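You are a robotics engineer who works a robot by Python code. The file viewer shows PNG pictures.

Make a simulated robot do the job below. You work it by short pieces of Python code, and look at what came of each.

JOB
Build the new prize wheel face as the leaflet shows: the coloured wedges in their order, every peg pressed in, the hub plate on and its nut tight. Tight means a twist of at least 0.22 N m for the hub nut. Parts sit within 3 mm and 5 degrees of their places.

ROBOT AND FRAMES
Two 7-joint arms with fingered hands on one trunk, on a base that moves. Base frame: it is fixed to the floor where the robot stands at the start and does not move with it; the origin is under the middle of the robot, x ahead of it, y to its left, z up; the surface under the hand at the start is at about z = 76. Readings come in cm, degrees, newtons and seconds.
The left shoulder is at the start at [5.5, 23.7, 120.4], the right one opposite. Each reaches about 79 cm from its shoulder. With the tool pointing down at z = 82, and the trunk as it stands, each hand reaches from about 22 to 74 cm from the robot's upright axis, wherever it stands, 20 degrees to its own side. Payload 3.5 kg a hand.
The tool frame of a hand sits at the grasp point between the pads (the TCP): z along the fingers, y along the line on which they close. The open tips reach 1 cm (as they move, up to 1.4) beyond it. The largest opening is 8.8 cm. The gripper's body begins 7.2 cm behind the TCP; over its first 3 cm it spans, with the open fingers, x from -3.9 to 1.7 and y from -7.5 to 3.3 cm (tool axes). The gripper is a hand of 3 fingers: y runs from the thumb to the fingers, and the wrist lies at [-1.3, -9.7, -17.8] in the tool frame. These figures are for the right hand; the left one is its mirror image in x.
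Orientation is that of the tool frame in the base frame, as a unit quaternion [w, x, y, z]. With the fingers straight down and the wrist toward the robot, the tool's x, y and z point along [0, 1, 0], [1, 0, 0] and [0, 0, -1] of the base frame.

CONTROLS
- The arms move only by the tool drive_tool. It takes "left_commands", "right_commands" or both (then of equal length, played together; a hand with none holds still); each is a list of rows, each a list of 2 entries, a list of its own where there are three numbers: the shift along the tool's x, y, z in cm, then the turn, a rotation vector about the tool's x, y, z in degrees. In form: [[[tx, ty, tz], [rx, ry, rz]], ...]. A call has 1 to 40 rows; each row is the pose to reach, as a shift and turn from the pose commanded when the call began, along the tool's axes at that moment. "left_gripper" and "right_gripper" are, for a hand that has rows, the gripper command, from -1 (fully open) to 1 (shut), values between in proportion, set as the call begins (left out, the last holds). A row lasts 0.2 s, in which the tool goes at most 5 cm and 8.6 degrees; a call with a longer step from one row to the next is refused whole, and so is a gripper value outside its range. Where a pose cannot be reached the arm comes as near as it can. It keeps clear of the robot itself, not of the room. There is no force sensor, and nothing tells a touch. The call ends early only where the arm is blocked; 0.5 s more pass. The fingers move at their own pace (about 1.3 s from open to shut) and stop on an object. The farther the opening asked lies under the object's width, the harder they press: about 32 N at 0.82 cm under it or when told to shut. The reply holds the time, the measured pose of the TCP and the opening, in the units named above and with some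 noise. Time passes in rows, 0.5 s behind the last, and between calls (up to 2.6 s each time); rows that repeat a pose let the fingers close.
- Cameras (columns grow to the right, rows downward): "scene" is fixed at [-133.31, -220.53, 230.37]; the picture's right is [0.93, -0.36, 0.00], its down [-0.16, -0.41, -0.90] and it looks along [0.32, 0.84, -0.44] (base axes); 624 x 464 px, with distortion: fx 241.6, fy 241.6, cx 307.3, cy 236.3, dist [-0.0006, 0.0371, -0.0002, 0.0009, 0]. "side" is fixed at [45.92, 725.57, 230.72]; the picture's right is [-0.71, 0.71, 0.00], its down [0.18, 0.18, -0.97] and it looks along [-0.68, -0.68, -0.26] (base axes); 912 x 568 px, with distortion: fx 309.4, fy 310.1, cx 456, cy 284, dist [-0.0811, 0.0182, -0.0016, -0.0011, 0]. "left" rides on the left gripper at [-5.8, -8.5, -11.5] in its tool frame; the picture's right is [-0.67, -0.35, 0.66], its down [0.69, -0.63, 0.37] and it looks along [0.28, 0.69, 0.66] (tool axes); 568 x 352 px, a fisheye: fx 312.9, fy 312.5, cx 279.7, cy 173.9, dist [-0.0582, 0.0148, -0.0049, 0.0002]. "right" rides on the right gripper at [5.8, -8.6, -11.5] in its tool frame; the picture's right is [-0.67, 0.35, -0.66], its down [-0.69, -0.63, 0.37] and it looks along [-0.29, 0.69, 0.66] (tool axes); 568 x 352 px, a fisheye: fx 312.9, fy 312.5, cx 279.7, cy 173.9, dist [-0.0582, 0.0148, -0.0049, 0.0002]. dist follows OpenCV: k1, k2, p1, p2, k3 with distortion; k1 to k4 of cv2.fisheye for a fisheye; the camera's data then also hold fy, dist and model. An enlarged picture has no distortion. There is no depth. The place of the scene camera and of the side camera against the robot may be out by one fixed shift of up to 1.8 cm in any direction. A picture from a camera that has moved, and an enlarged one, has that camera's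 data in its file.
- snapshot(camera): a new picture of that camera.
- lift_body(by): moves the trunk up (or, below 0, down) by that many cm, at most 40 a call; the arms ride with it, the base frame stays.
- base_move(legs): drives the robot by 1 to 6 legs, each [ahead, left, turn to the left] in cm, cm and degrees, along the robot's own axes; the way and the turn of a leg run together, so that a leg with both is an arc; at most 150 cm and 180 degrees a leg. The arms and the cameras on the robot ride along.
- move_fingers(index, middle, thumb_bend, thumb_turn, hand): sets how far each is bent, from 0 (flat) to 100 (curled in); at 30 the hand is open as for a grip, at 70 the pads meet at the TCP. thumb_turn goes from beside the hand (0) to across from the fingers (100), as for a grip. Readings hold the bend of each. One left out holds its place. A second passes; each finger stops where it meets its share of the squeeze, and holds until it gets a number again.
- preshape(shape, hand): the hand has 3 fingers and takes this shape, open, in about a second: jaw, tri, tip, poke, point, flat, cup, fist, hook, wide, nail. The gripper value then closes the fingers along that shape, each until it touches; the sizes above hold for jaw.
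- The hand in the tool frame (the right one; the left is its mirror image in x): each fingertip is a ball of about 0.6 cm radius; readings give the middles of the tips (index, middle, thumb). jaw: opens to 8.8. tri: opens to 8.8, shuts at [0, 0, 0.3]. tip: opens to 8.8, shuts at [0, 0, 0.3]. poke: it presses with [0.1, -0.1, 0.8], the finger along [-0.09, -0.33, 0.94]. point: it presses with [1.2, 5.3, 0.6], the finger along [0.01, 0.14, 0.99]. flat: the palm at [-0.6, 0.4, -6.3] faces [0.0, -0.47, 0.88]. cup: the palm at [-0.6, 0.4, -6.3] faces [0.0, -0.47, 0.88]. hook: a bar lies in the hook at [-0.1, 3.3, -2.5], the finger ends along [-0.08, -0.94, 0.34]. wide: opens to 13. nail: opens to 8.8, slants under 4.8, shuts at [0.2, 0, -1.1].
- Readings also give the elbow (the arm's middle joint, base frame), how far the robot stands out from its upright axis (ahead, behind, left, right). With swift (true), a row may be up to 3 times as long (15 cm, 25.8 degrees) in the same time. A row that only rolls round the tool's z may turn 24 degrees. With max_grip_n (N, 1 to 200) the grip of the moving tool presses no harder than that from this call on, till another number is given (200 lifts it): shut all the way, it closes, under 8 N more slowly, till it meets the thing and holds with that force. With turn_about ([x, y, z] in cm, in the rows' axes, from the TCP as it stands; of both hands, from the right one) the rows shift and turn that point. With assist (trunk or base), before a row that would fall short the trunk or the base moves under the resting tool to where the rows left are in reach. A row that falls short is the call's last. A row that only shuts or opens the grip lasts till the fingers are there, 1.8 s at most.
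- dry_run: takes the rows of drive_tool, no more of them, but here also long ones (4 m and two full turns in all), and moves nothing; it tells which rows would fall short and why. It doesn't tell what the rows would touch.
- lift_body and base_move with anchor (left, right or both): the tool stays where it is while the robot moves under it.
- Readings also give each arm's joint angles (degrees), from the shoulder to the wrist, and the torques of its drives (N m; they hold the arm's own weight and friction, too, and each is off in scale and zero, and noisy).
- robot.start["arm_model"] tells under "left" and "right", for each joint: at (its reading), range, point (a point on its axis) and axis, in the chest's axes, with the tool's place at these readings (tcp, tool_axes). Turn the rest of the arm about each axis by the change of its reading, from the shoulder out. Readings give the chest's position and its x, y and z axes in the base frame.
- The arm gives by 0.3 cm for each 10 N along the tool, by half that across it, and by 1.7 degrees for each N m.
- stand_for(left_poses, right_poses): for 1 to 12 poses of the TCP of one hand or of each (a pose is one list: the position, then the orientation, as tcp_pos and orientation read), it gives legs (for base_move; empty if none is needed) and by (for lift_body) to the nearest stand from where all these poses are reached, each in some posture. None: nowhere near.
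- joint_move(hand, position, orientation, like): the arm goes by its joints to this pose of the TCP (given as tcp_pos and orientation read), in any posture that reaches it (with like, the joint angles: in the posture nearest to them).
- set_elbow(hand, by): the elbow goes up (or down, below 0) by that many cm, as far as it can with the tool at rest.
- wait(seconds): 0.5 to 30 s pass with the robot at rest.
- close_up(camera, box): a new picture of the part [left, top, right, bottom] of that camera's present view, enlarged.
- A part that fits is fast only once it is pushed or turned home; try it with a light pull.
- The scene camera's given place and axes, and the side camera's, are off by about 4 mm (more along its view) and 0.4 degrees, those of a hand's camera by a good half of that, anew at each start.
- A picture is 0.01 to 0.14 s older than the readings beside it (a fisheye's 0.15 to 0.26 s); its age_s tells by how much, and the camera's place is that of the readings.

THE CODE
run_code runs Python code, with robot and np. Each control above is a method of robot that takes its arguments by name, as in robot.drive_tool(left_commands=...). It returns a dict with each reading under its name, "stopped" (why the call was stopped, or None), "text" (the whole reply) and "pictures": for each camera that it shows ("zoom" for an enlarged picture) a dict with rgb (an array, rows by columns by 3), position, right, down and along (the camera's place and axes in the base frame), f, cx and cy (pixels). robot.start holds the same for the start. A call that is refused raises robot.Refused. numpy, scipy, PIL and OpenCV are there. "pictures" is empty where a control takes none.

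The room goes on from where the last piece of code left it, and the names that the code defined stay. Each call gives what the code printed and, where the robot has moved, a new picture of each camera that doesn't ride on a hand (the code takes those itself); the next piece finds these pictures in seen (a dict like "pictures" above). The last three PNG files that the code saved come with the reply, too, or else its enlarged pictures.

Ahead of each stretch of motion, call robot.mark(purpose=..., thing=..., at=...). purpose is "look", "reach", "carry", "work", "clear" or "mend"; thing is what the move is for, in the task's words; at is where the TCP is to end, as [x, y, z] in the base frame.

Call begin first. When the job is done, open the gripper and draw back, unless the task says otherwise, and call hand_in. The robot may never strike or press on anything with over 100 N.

Request:
begin()

```text
The code runs in /workdir/runs/start0.
time_s: 0.0
left_tcp_pos: [54.67, 2.5, 109.25]
left_orientation: [-0.001, 0.707, 0.707, 0.001]
left_grip_width: 8.76
left_shape: jaw
left_bend: [30.0, 30.0, 30.0, 97.0]
left_fingertips: [[-0.47, 4.95, 0.17], [0.91, 5.06, 0.31], [0.01, -5.03, 0.1]]
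left_joint angles: [62.7, -13.2, -0.1, 93.6, 41.8, -146.9, 74.3]
left_joint torques: [13.26, 0.31, -0.76, 2.83, -0.05, 0.09, -0.17]
left_elbow: [28.38, 11.55, 104.84]
right_tcp_pos: [47.88, -33.06, 105.19]
right_orientation: [-0.001, 0.707, 0.707, 0.0]
right_grip_width: 8.76
right_shape: jaw
right_bend: [30.0, 30.0, 30.0, 97.0]
right_fingertips: [[0.5, 4.93, 0.25], [-0.97, 5.02, 0.25], [-0.06, -4.99, 0.1]]
right_joint angles: [64.8, 93.2, -57.0, 120.7, 88.4, -70.1, 72.7]
right_joint torques: [8.83, 6.34, 5.61, -0.48, -0.31, 0.08, -0.15]
right_elbow: [15.25, -51.7, 125.47]
trunk travel left (down, up): [-27.3, 18.1]
robot x, y, heading: [-0.05, -0.26, -0.1]
stands out: [61.1, 23.0, 31.6, 59.2]
chest position: [-0.01, -0.17, 119.82]
chest axes: [[0.9958, 0.0002, -0.0911], [0.0, 1.0, 0.0017], [0.0911, -0.0017, 0.9958]]
at 0 s; pictures: scene, side
```

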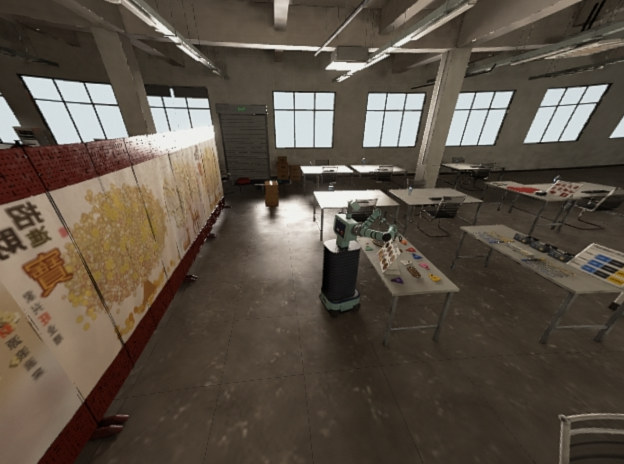

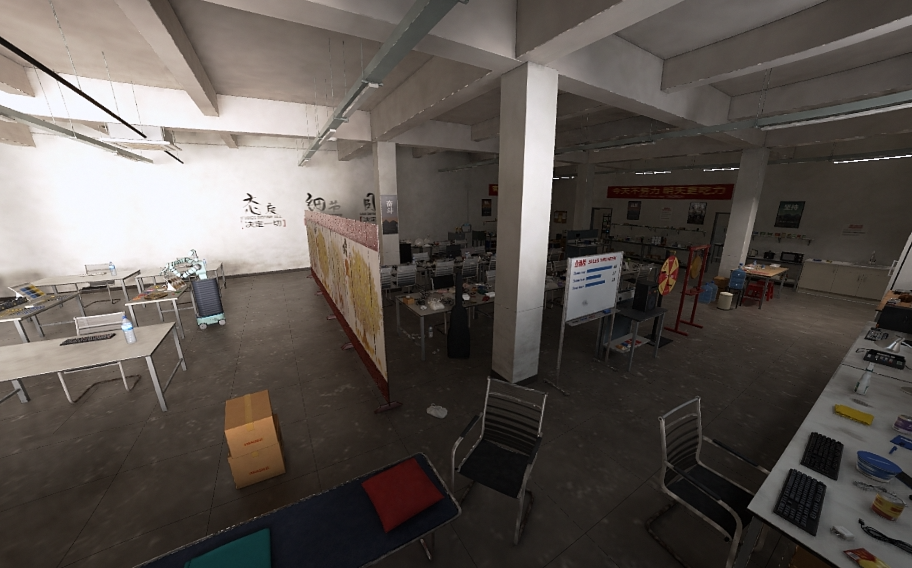

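```python
from PIL import Image
import numpy as np, cv2
def save(p,name,scale=1):
    im=Image.fromarray(p['rgb'])
    if scale!=1: im=im.resize((int(im.width*scale),int(im.height*scale)),Image.LANCZOS)
    im.save(name)
L=robot.snapshot(camera='left'); R=robot.snapshot(camera='right')
print(L['text']); print(L['pictures'].keys())
for k,v in L['pictures']['left'].items():
    if k!='rgb': print(k,v)
save(L['pictures']['left'],'l.png',2); save(R['pictures']['right'],'r.png',2)
z=robot.close_up(camera='scene',box=[340,205,460,305])
save(z['pictures']['zoom'],'z.png')
print(z['text'])
print(robot.start.keys())
print(robot.start['arm_model'])
```

```text
taken
dict_keys(['left'])
position [ 46.14  -3.29 120.84]
right [-0.3483 -0.6694 -0.6562]
down [-0.6306  0.6853 -0.3644]
along [ 0.6936  0.2869 -0.6607]
f 312.9
cx 279.7
cy 173.9
fy 312.5
dist [-0.0582  0.0148 -0.0049  0.0002]
model fisheye
age_s 0.223
4.59 times; it has an f, cx and cy of its own
dict_keys(['stopped', 'text', 'time_s', 'left_tcp_pos', 'left_orientation', 'left_grip_width', 'left_shape', 'left_bend', 'left_fingertips', 'left_joint angles', 'left_joint torques', 'left_elbow', 'right_tcp_pos', 'right_orientation', 'right_grip_width', 'right_shape', 'right_bend', 'right_fingertips', 'right_joint angles', 'right_joint torques', 'right_elbow', 'trunk travel left (down, up)', 'robot x, y, heading', 'stands out', 'chest position', 'chest axes', 'pictures', 'arm_model'])
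{'left': {'at': [62.7, -13.23, -0.05, 93.58, 41.84, -146.85, 74.31], 'range': [[-66.0, 170.0], [-23.0, 147.0], [-147.0, 147.0], [2.0, 144.0], [-164.0, 164.0], [-164.0, 164.0], [-172.0, 172.0]], 'point': [[3.67, 17.5, 0.07], [5.43, 23.92, 1.09], [12.37, 20.6, -3.65], [29.87, 12.09, -12.25], [35.89, 8.8, -5.55], [43.8, 4.16, 11.59], [47.5, 4.15, 7.52]], 'axis': [[0.0007, -0.9558, -0.2939], [0.4563, -0.2612, 0.8506], [-0.7676, 0.3678, 0.5248], [-0.4504, -0.8922, -0.0334], [-0.4071, 0.2386, -0.8817], [-0.9532, -0.2347, -0.1907], [-0.6731, 0.0016, 0.7395]], 'slides': [False, False, False, False, False, False, False], 'tcp': [55.09, 2.86, -5.22], 'tool_axes': [[-0.0002, 1.0, -0.0024], [0.9957, 0.0004, 0.0925], [0.0925, -0.0023, -0.9957]]}, 'right': {'at': [64.77, 93.24, -57.03, 120.73, 88.42, -70.14, 72.66], 'range': [[-66.0, 170.0], [-23.0, 147.0], [-147.0, 147.0], [2.0, 144.0], [-164.0, 164.0], [-164.0, 164.0], [-172.0, 172.0]], 'point': [[3.66, -17.1, 0.13], [5.46, -23.5, 1.23], [7.42, -32.15, 2.96], [14.8, -51.64, 7.22], [23.37, -47.34, 7.56], [37.39, -33.89, 7.02], [41.09, -33.9, 2.95]], 'axis': [[-0.001, -0.9548, 0.2971], [-0.424, -0.2687, -0.8649], [0.2173, -0.9573, 0.1909], [-0.1228, 0.1672, 0.9783], [0.7214, 0.692, -0.0277], [0.9479, -0.2578, 0.1874], [0.6733, -0.002, -0.7394]], 'slides': [False, False, False, False, False, False, False], 'tcp': [48.69, -32.67, -9.79], 'tool_axes': [[0.0003, 1.0, -0.0024], [0.9957, 0.0, 0.0928], [0.0928, -0.0024, -0.9957]]}}
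at 0 s; pictures: l.png, r.png, z.png
```

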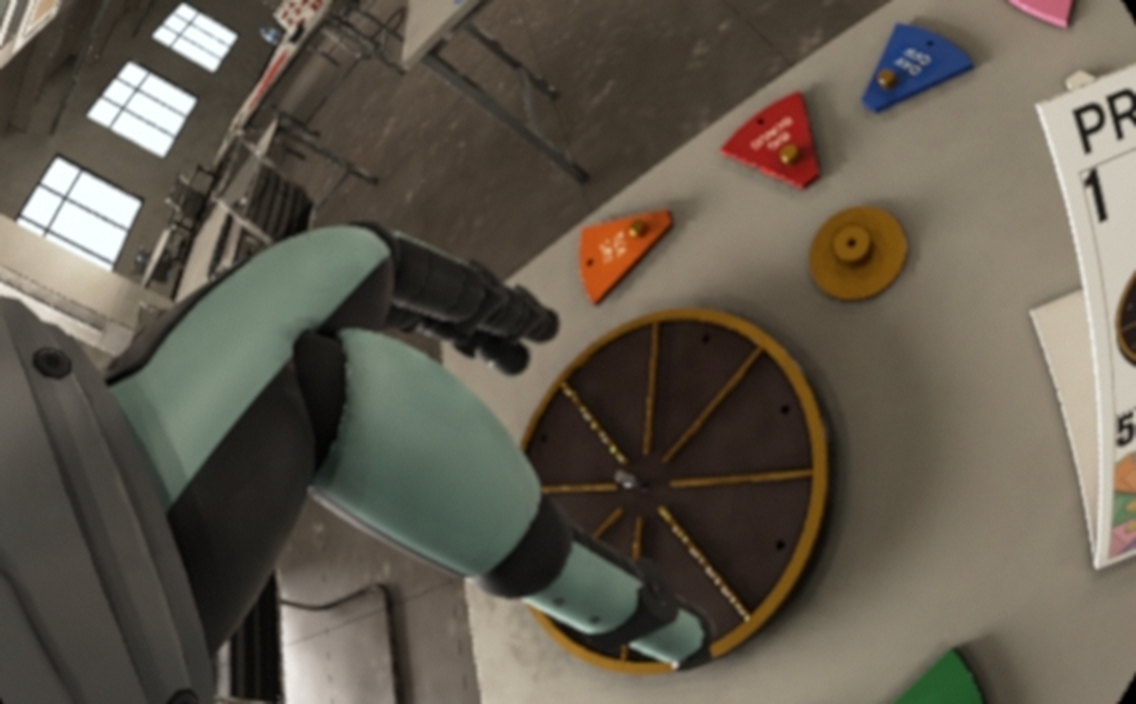

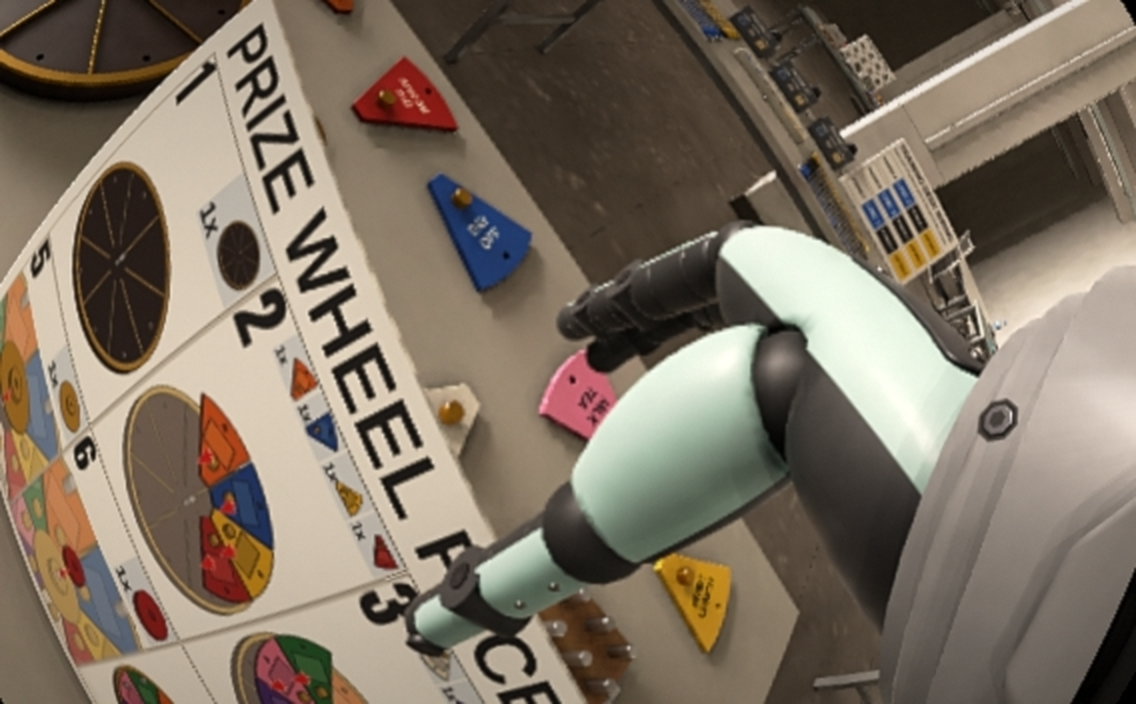

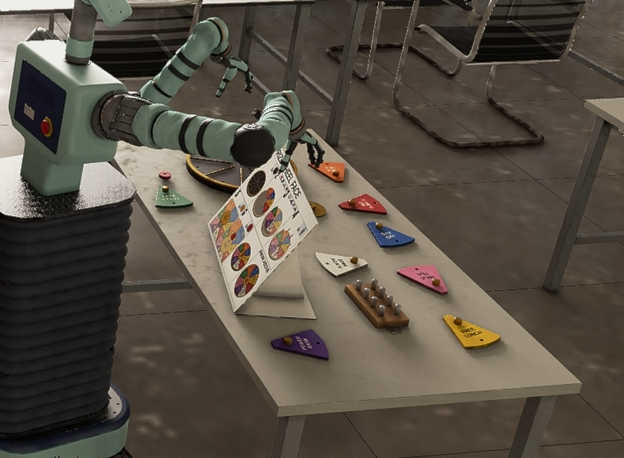

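```python
z=robot.close_up(camera='scene',box=[376,232,406,268]); save(z['pictures']['zoom'],'z1.png',1.5); print(z['text'], z['pictures']['zoom']['rgb'].shape)
z=robot.close_up(camera='right',box=[0,40,210,352]); save(z['pictures']['zoom'],'z2.png',2); print(z['text'], z['pictures']['zoom']['rgb'].shape)
z=robot.close_up(camera='side',box=[120,245,230,325]); save(z['pictures']['zoom'],'z3.png'); print(z['text'], z['pictures']['zoom']['rgb'].shape)
print({k:v for k,v in z['pictures']['zoom'].items() if k!='rgb'})
```

```text
12.73 times; it has an f, cx and cy of its own (458, 624, 3)
0.63 times; it has an f, cx and cy of its own (568, 568, 3)
6.62 times; it has an f, cx and cy of its own (572, 912, 3)
{'position': array([ 45.92, 725.57, 230.72]), 'right': array([-0.7056,  0.7086,  0.    ]), 'down': array([ 0.1817,  0.181 , -0.9666]), 'along': array([-0.6849, -0.682 , -0.2565]), 'f': 2048.4, 'cx': 2435.1, 'cy': 273.3, 'age_s': 0.06}
at 0 s; pictures: z1.png, z2.png, z3.png
```

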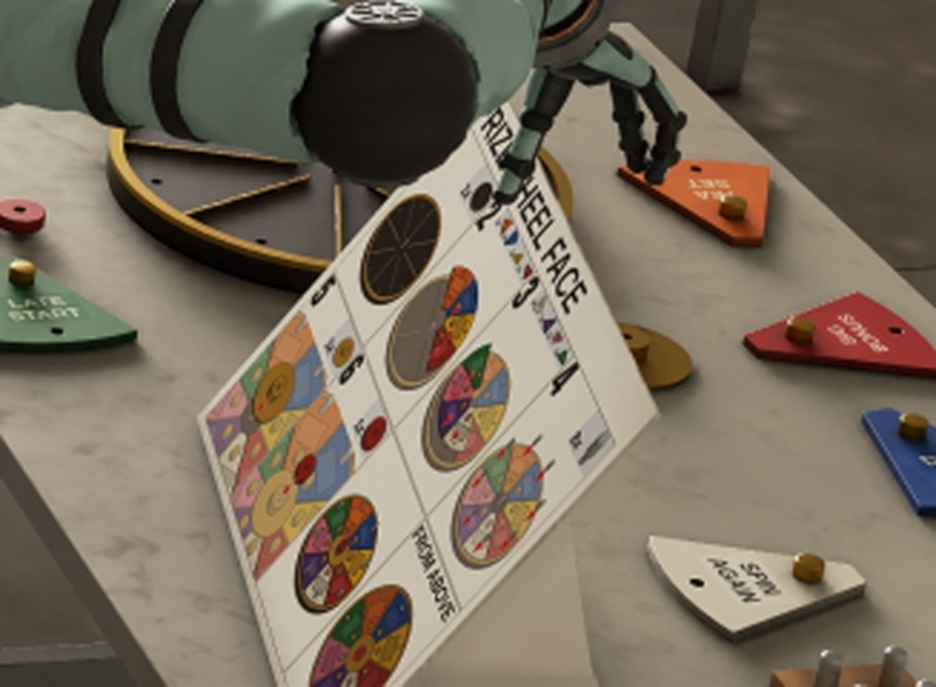

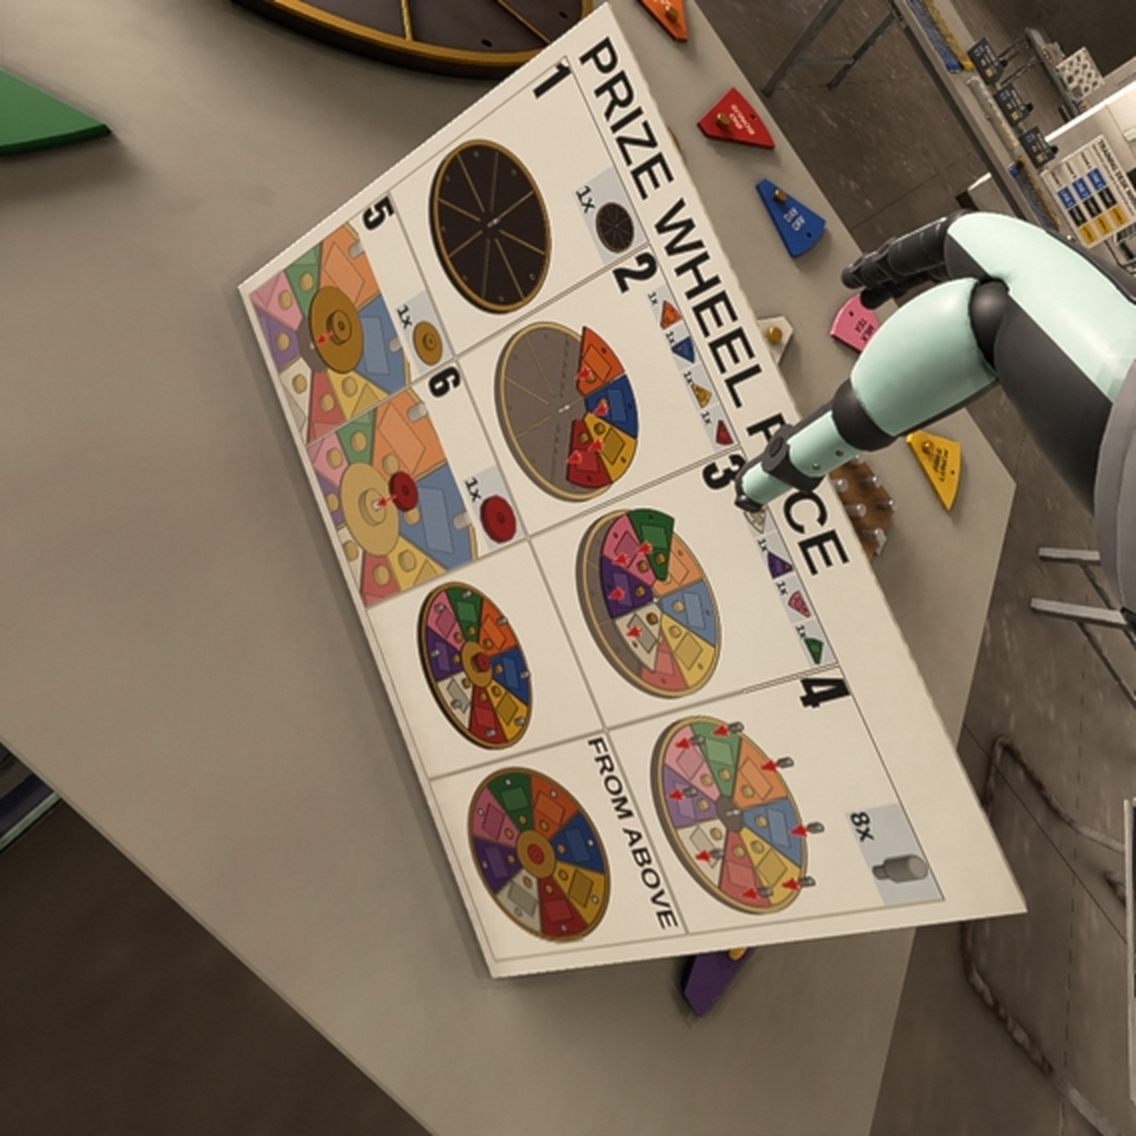

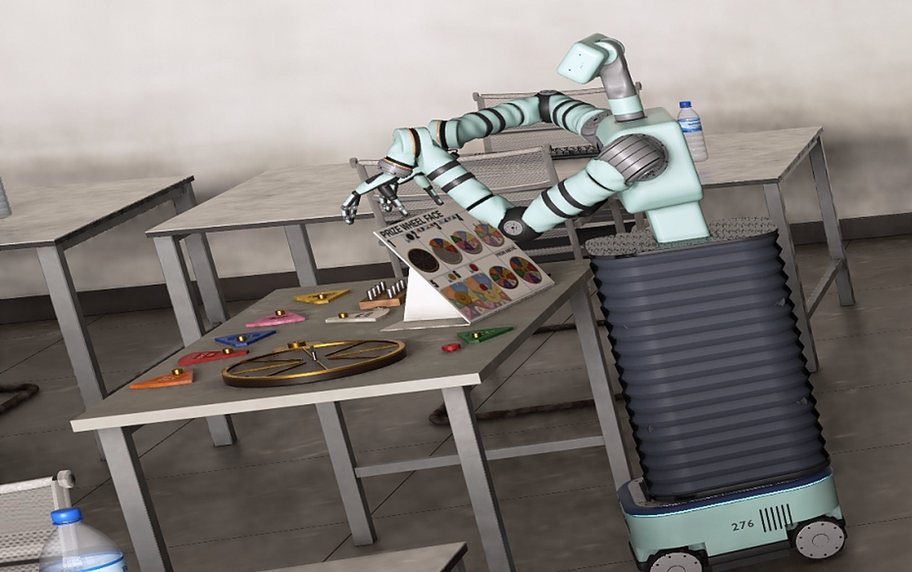

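```python
def zoom(cam,box):
    z=robot.close_up(camera=cam,box=[float(b) for b in box]); p=z['pictures']['zoom']; p['text']=z['text']; return p
def proj(p,X):
    X=np.atleast_2d(np.asarray(X,float))
    d=X-np.asarray(p['position'])
    x=d@np.asarray(p['right']); y=d@np.asarray(p['down']); zz=d@np.asarray(p['along'])
    fx=p['f']; fy=p.get('fy',fx)
    if p.get('model')=='fisheye':
        r=np.hypot(x,y); th=np.arctan2(r,zz); k=p['dist']
        td=th*(1+k[0]*th**2+k[1]*th**4+k[2]*th**6+k[3]*th**8)
        s=td/np.maximum(r,1e-9); return np.stack([p['cx']+fx*x*s,p['cy']+fy*y*s],-1)
    a=x/zz;b=y/zz
    if p.get('dist') is not None:
        k1,k2,p1,p2,k3=p['dist']; r2=a*a+b*b; g=1+k1*r2+k2*r2**2+k3*r2**3
        a,b=a*g+2*p1*a*b+p2*(r2+2*a*a), b*g+p1*(r2+2*b*b)+2*p2*a*b
    return np.stack([p['cx']+fx*a,p['cy']+fy*b],-1)
def ray(p,uv):
    uv=np.atleast_2d(np.asarray(uv,float))
    fx=p['f']; fy=p.get('fy',fx)
    a=(uv[:,0]-p['cx'])/fx; b=(uv[:,1]-p['cy'])/fy
    if p.get('model')=='fisheye':
        td=np.hypot(a,b); th=td.copy(); k=p['dist']
        for i in range(20): th=td/(1+k[0]*th**2+k[1]*th**4+k[2]*th**6+k[3]*th**8)
        s=np.sin(th)/np.maximum(td,1e-9); v=np.stack([a*s,b*s,np.cos(th)],-1)
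    else:
        if p.get('dist') is not None:
            K=np.array([[fx,0,p['cx']],[0,fy,p['cy']],[0,0,1]])
            u=cv2.undistortPoints(uv.reshape(-1,1,2),K,np.array(p['dist'])).reshape(-1,2); a,b=u[:,0],u[:,1]
        v=np.stack([a,b,np.ones_like(a)],-1)
    M=np.stack([p['right'],p['down'],p['along']]); v=v@M
    return v/np.linalg.norm(v,axis=1,keepdims=True)
def onz(p,uv,z):
    v=ray(p,uv); o=np.asarray(p['position']); return o+v*((z-o[2])/v[:,2])[:,None]
def tri(obs):
    A=np.zeros((3,3));b=np.zeros(3); rs=[]
    for p,uv in obs:
        v=ray(p,uv)[0]; o=np.asarray(p['position']); P=np.eye(3)-np.outer(v,v); A+=P;b+=P@o; rs.append((P,o))
    X=np.linalg.solve(A,b); return X,[round(float(np.linalg.norm(P@(X-o))),2) for P,o in rs]
np.set_printoptions(precision=2,suppress=True,linewidth=160)
a=zoom('right',[25,60,150,200]); print(a['text'],a['rgb'].shape,{k:v for k,v in a.items() if k!='rgb'}); save(a,'z1.png',1.7)
b=zoom('right',[55,170,160,320]); print(b['text'],b['rgb'].shape); save(b,'z2.png',1.7)
c=zoom('side',[166,268,188,286]); save(c,'z3.png')
```

```text
2.32 times; it has an f, cx and cy of its own (568, 568, 3) {'position': array([ 39.38, -27.25, 116.74]), 'right': array([ 0.35, -0.67,  0.65]), 'down': array([-0.63, -0.69, -0.36]), 'along': array([ 0.69, -0.28, -0.66]), 'f': 727.3, 'cx': 892.4, 'cy': 441.5, 'age_s': 0.181, 'text': '2.32 times; it has an f, cx and cy of its own'}
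2.62 times; it has an f, cx and cy of its own (568, 568, 3)
at 0 s; pictures: z1.png, z2.png, z3.png
```

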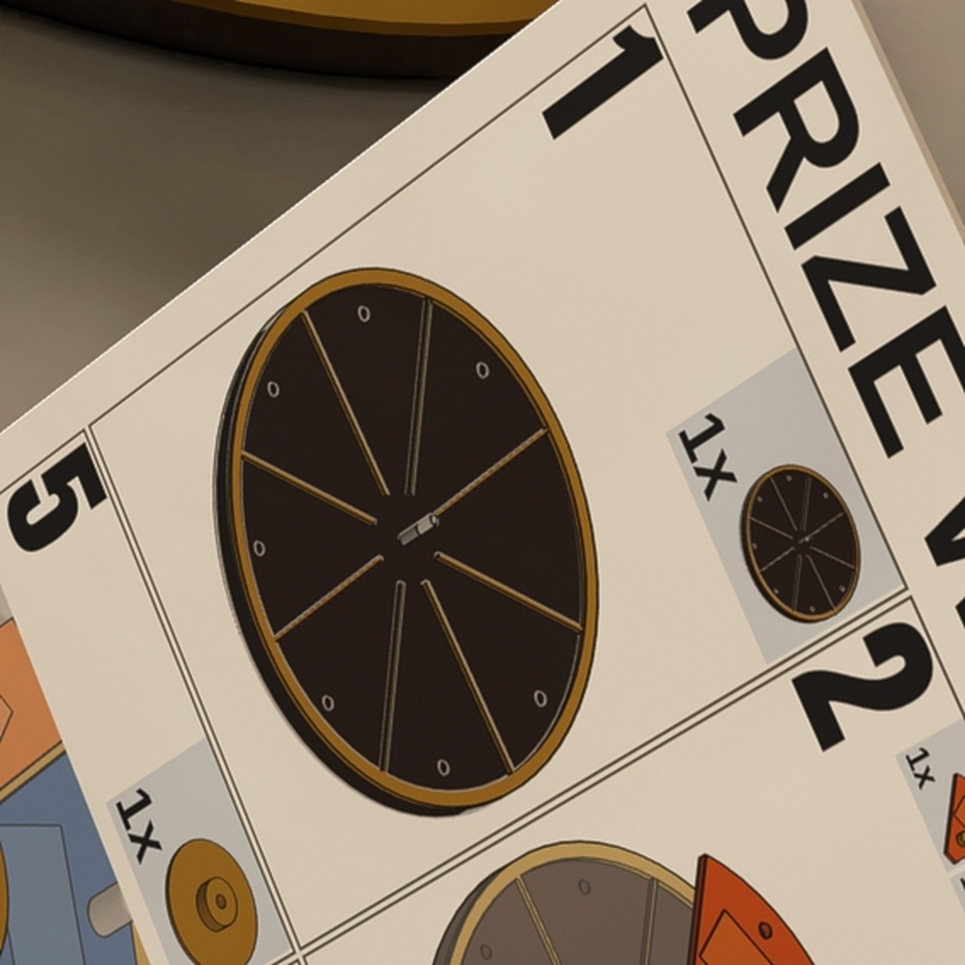

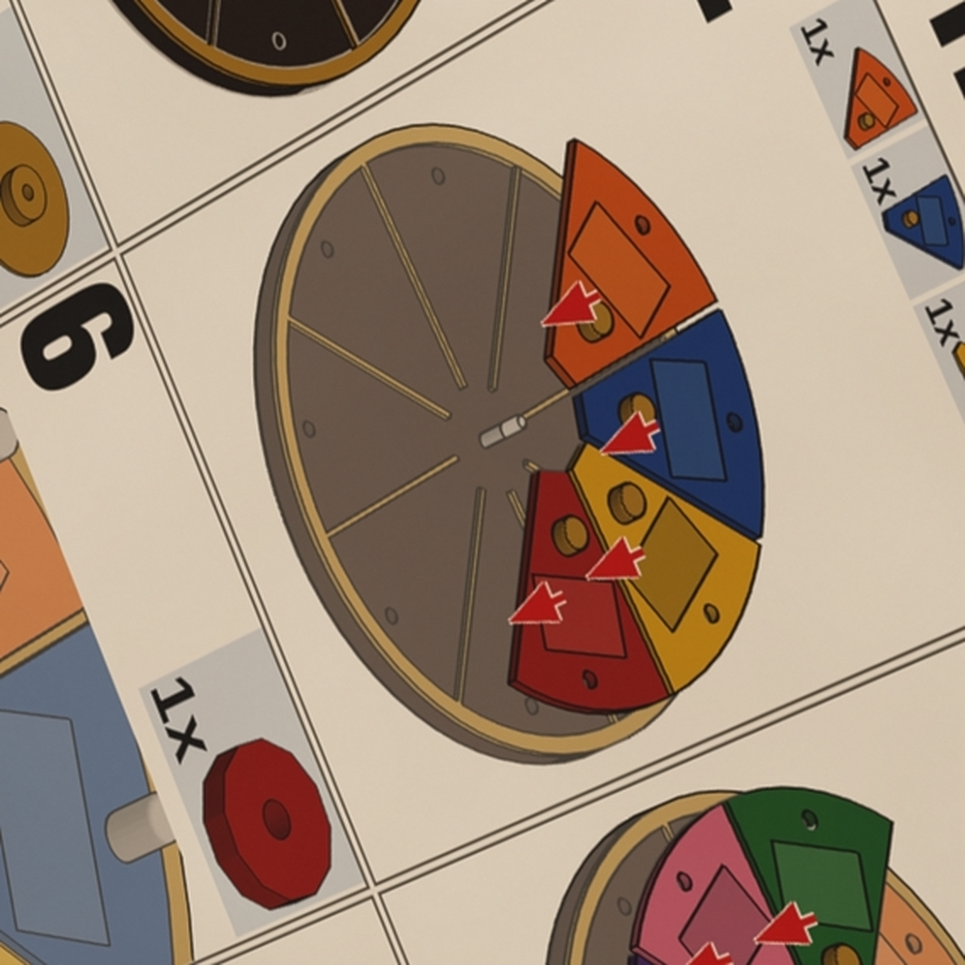

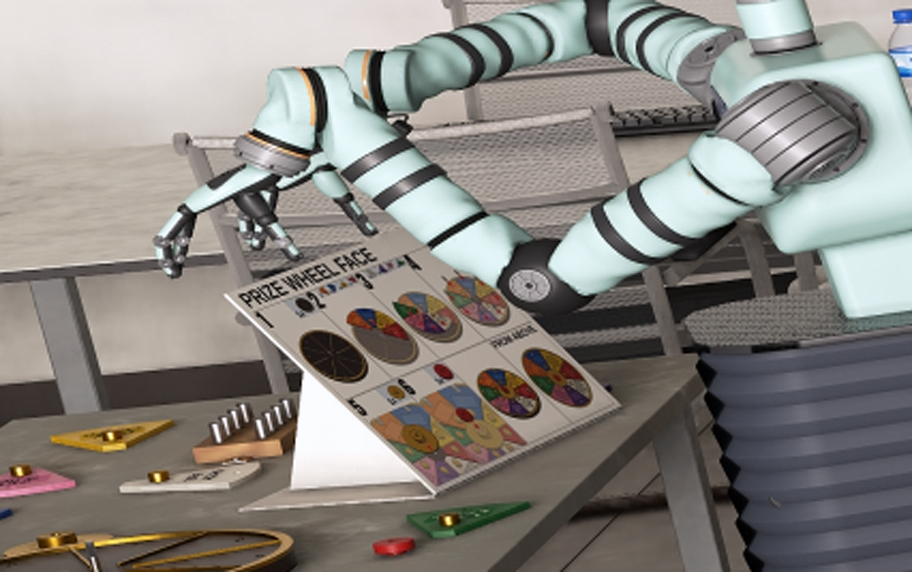

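```python
a=zoom('right',[100,290,175,352]); print(a['text']); save(a,'z1.png',1.7)
b=zoom('left',[255,145,420,345]); print(b['text']); save(b,'z2.png',2)
c=zoom('right',[40,85,85,180]); print(c['text']); save(c,'z3.png',1.7)
```

```text
4.34 times; it has an f, cx and cy of its own
2.30 times; it has an f, cx and cy of its own
4.32 times; it has an f, cx and cy of its own
at 0 s; pictures: z1.png, z2.png, z3.png
```

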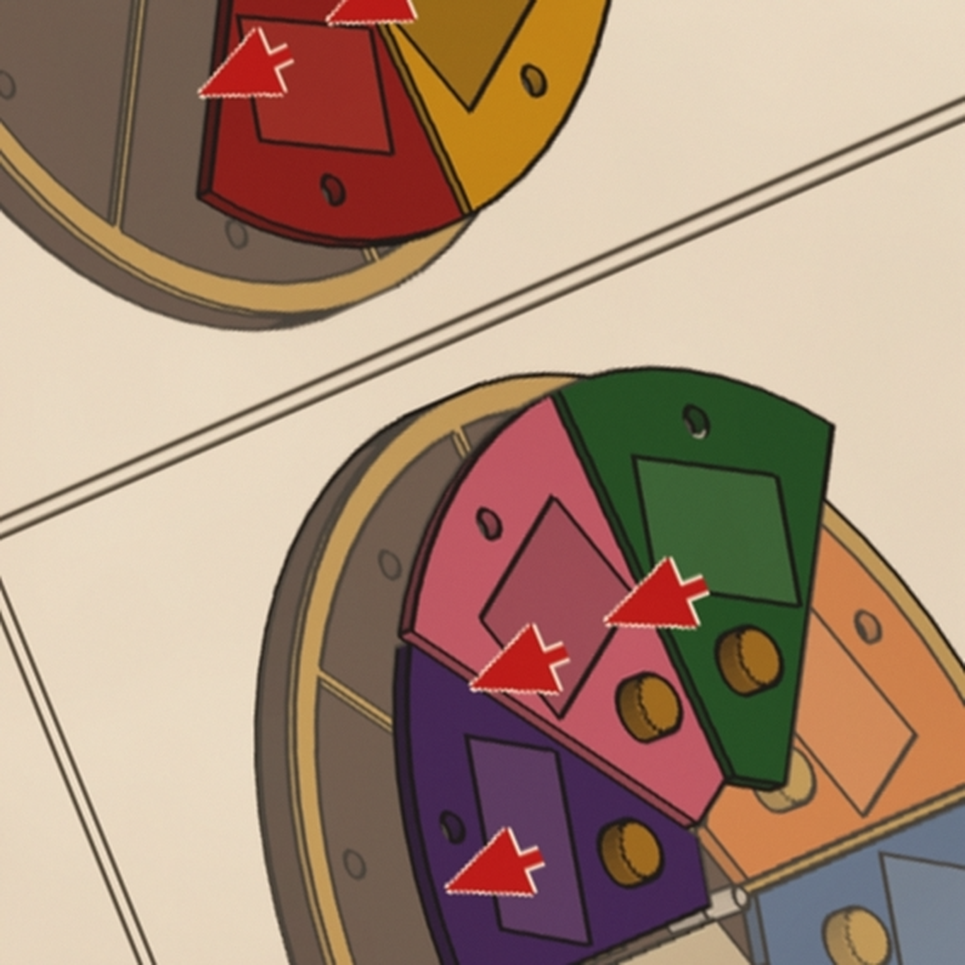

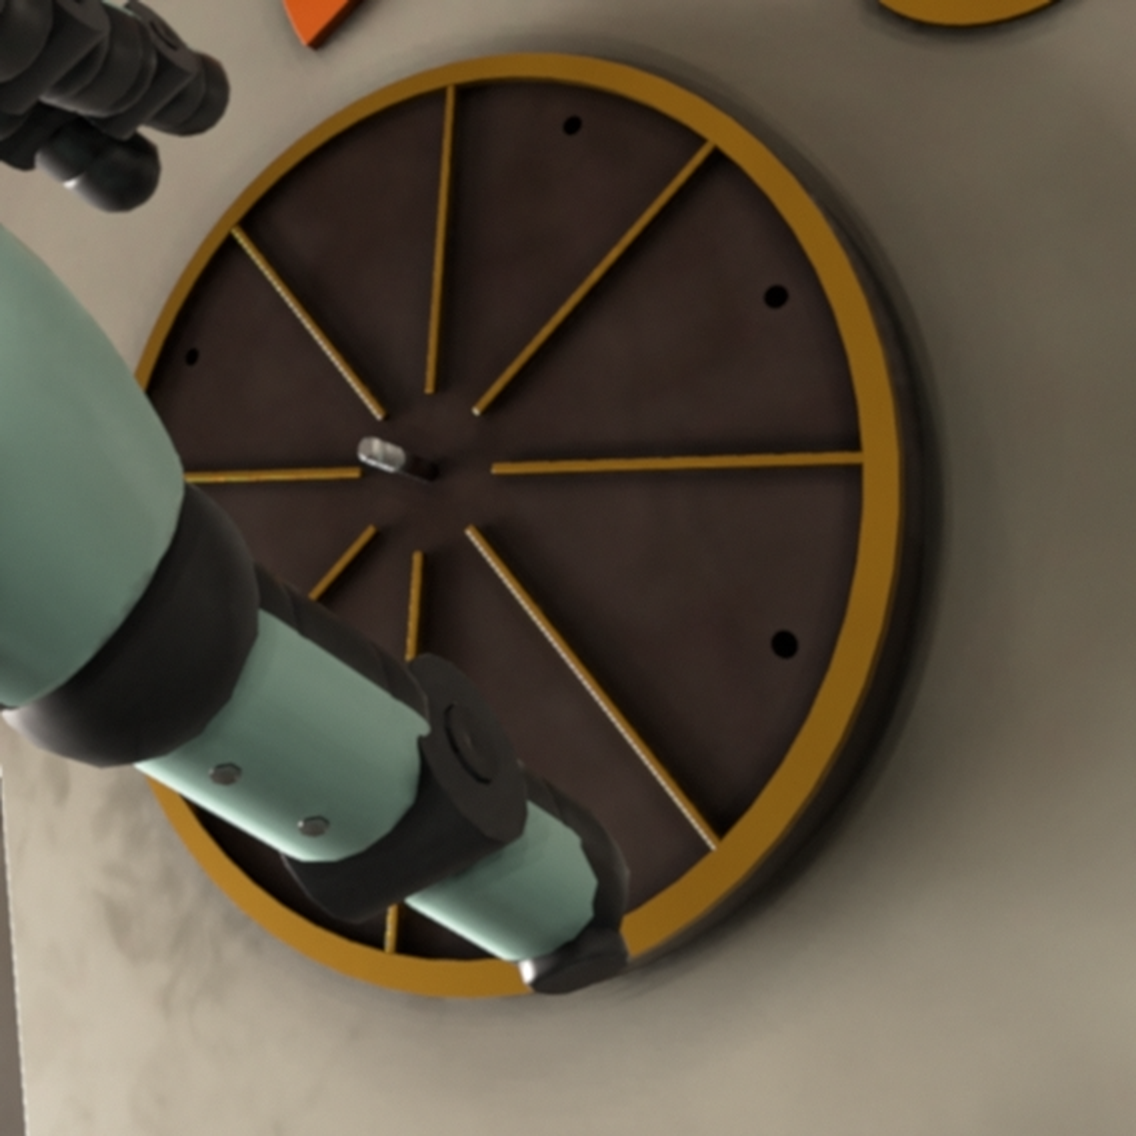

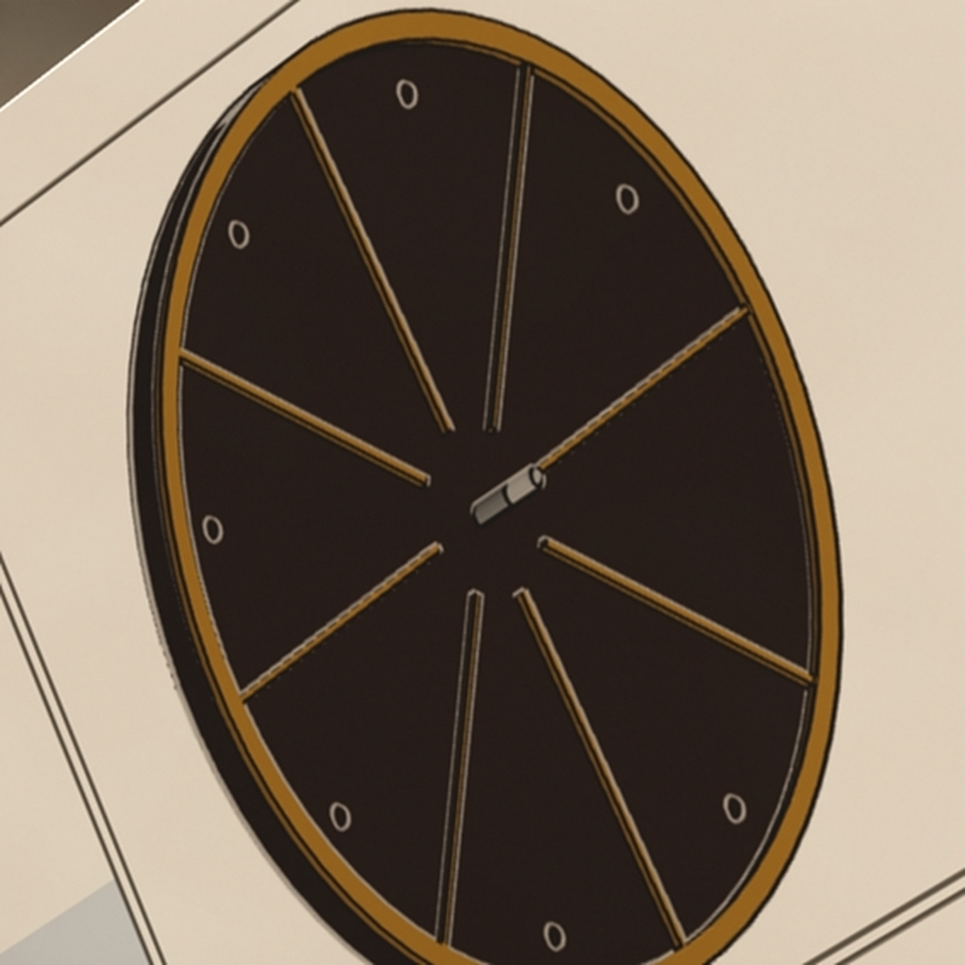

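```python
a=zoom('left',[285,155,345,215]); print(a['text']); 
im=np.clip((a['rgb']/255.)**0.6*255,0,255).astype(np.uint8); Image.fromarray(im).resize((960,960),Image.LANCZOS).save('z1.png')
b=zoom('right',[0,200,100,352]); print(b['text']); save(b,'z2.png',1.7)
c=zoom('scene',[374,248,394,272]); print(c['text']); save(c,'z3.png',1.7)
```

```text
6.77 times; it has an f, cx and cy of its own
0.89 times; it has an f, cx and cy of its own
14.18 times; it has an f, cx and cy of its own
at 0 s; pictures: z1.png, z2.png, z3.png
```

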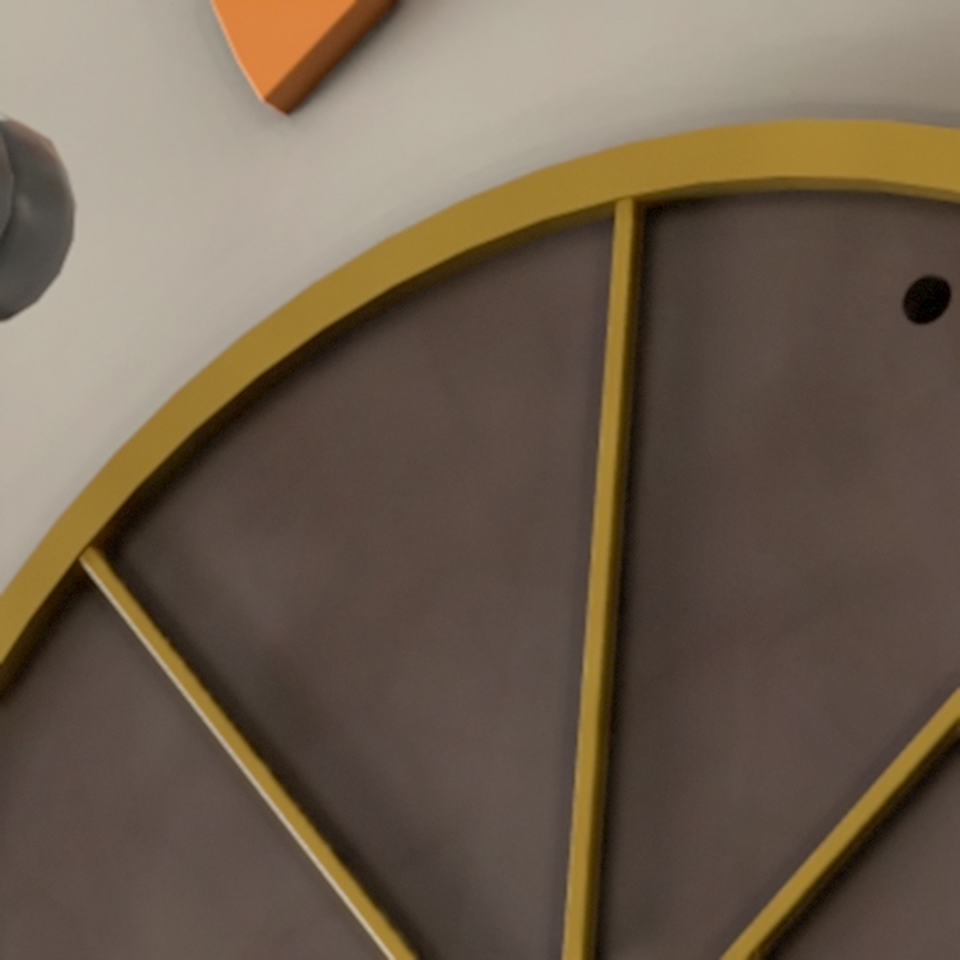

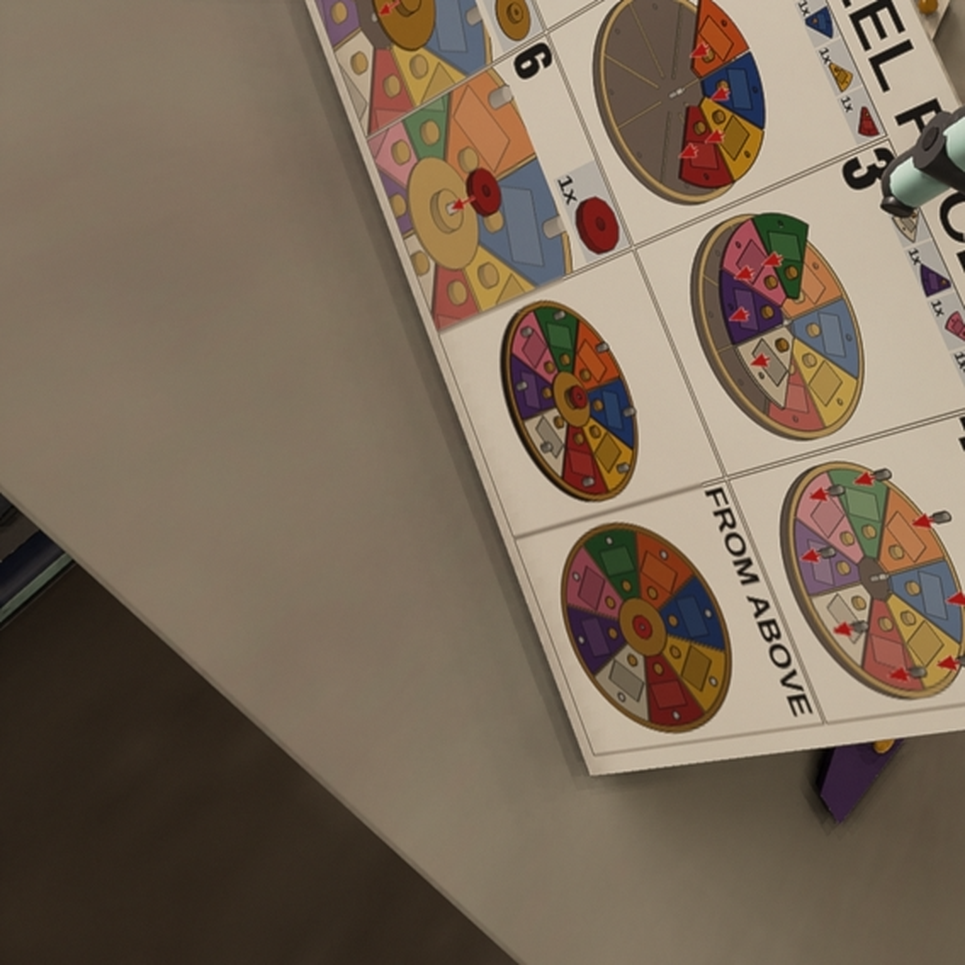

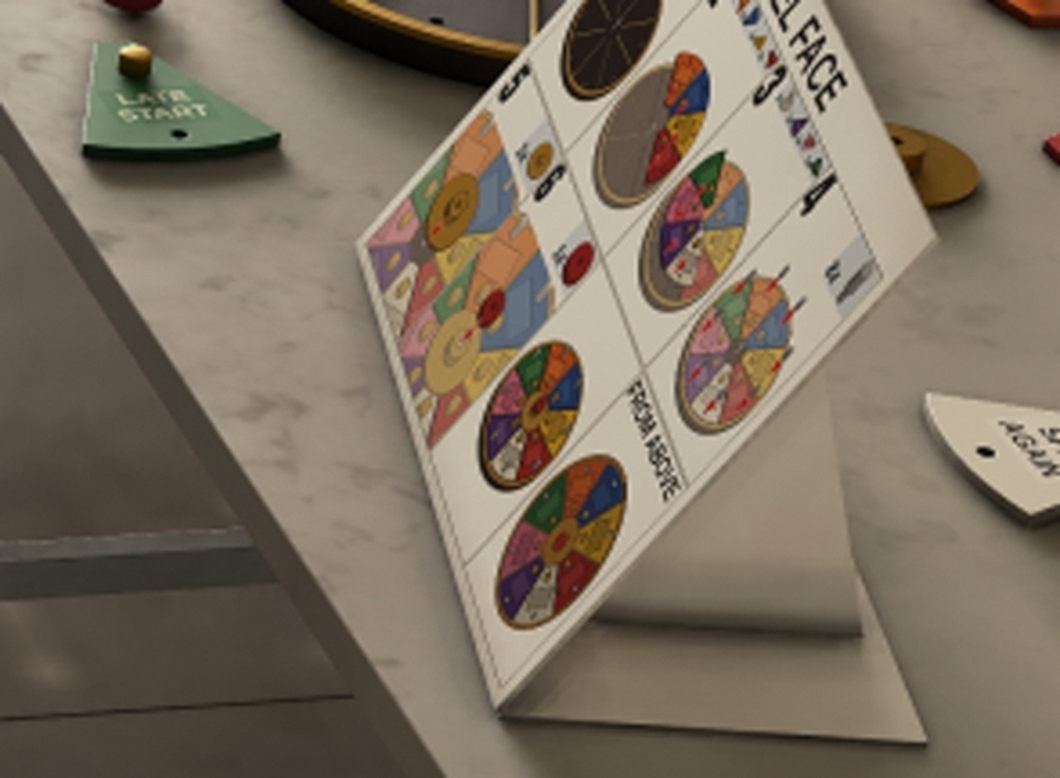

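```python
from PIL import ImageDraw
def ortho(ps,x0,x1,y0,y1,z,res=0.1,grid=5,gamma=1.0,name=None):
    # picture: up = +x, left = +y
    xs=np.arange(x1,x0,-res); ys=np.arange(y1,y0,-res)
    Y,X=np.meshgrid(ys,xs); P=np.stack([X.ravel(),Y.ravel(),np.full(X.size,z)],-1)
    out=np.zeros(X.shape+(3,),np.uint8)
    if isinstance(ps,dict): ps=[ps]
    for p in ps:
        uv=proj(p,P).reshape(X.shape+(2,)).astype(np.float32)
        front=((P-p['position'])@np.asarray(p['along'])).reshape(X.shape)>0
        h,w=p['rgb'].shape[:2]
        m=(uv[...,0]>=0)&(uv[...,0]<=w-1)&(uv[...,1]>=0)&(uv[...,1]<=h-1)&front
        im=cv2.remap(p['rgb'],uv[...,0],uv[...,1],cv2.INTER_CUBIC); out[m]=im[m]
    if gamma!=1: out=((out/255.)**gamma*255).astype(np.uint8)
    raw=out.copy()
    I=Image.fromarray(out); d=ImageDraw.Draw(I,'RGBA')
    if grid:
        for x in np.arange(np.ceil(x0/grid)*grid,x1,grid):
            r=(x1-x)/res; d.line([(0,r),(I.width,r)],fill=(0,255,255,70)); d.text((2,r),f'{x:g}',fill=(255,255,0,255))
        for y in np.arange(np.ceil(y0/grid)*grid,y1,grid):
            c=(y1-y)/res; d.line([(c,0),(c,I.height)],fill=(0,255,255,70)); d.text((c+2,2),f'{y:g}',fill=(255,255,0,255))
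    if name: I.save(name)
    return raw,I
def zoom_at(cam,P,rad,ref=None):
    # enlarged picture round the point P (radius in cm)
    p=ref if ref is not None else robot.snapshot(camera=cam)['pictures'][cam]
    P=np.asarray(P,float); uv=proj(p,P)[0]; r=rad*p['f']/np.linalg.norm(P-p['position'])
    h,w=p['rgb'].shape[:2]
    box=[max(0,uv[0]-r),max(0,uv[1]-r),min(w,uv[0]+r),min(h,uv[1]+r)]
    return zoom(cam,box)
L0=L['pictures']['left']; R0=R['pictures']['right']
Sc=robot.start['pictures']['scene']; Sd=robot.start['pictures']['side']
sc1=zoom('scene',[350,222,450,297])
sd1=zoom('side',[125,275,200,315])
Lz=[zoom('left',b) for b in ([230,130,430,350],[270,0,430,160],[400,0,560,160],[400,200,568,352])]
ortho([sc1],15,100,-85,55,76,res=0.12,name='o1.png')
ortho([L0]+Lz,15,100,-85,55,76,res=0.12,name='o2.png')
ortho([R0],15,100,-85,55,76,res=0.12,name='o3.png')
```

```text
at 0 s; pictures: o1.png, o2.png, o3.png
```

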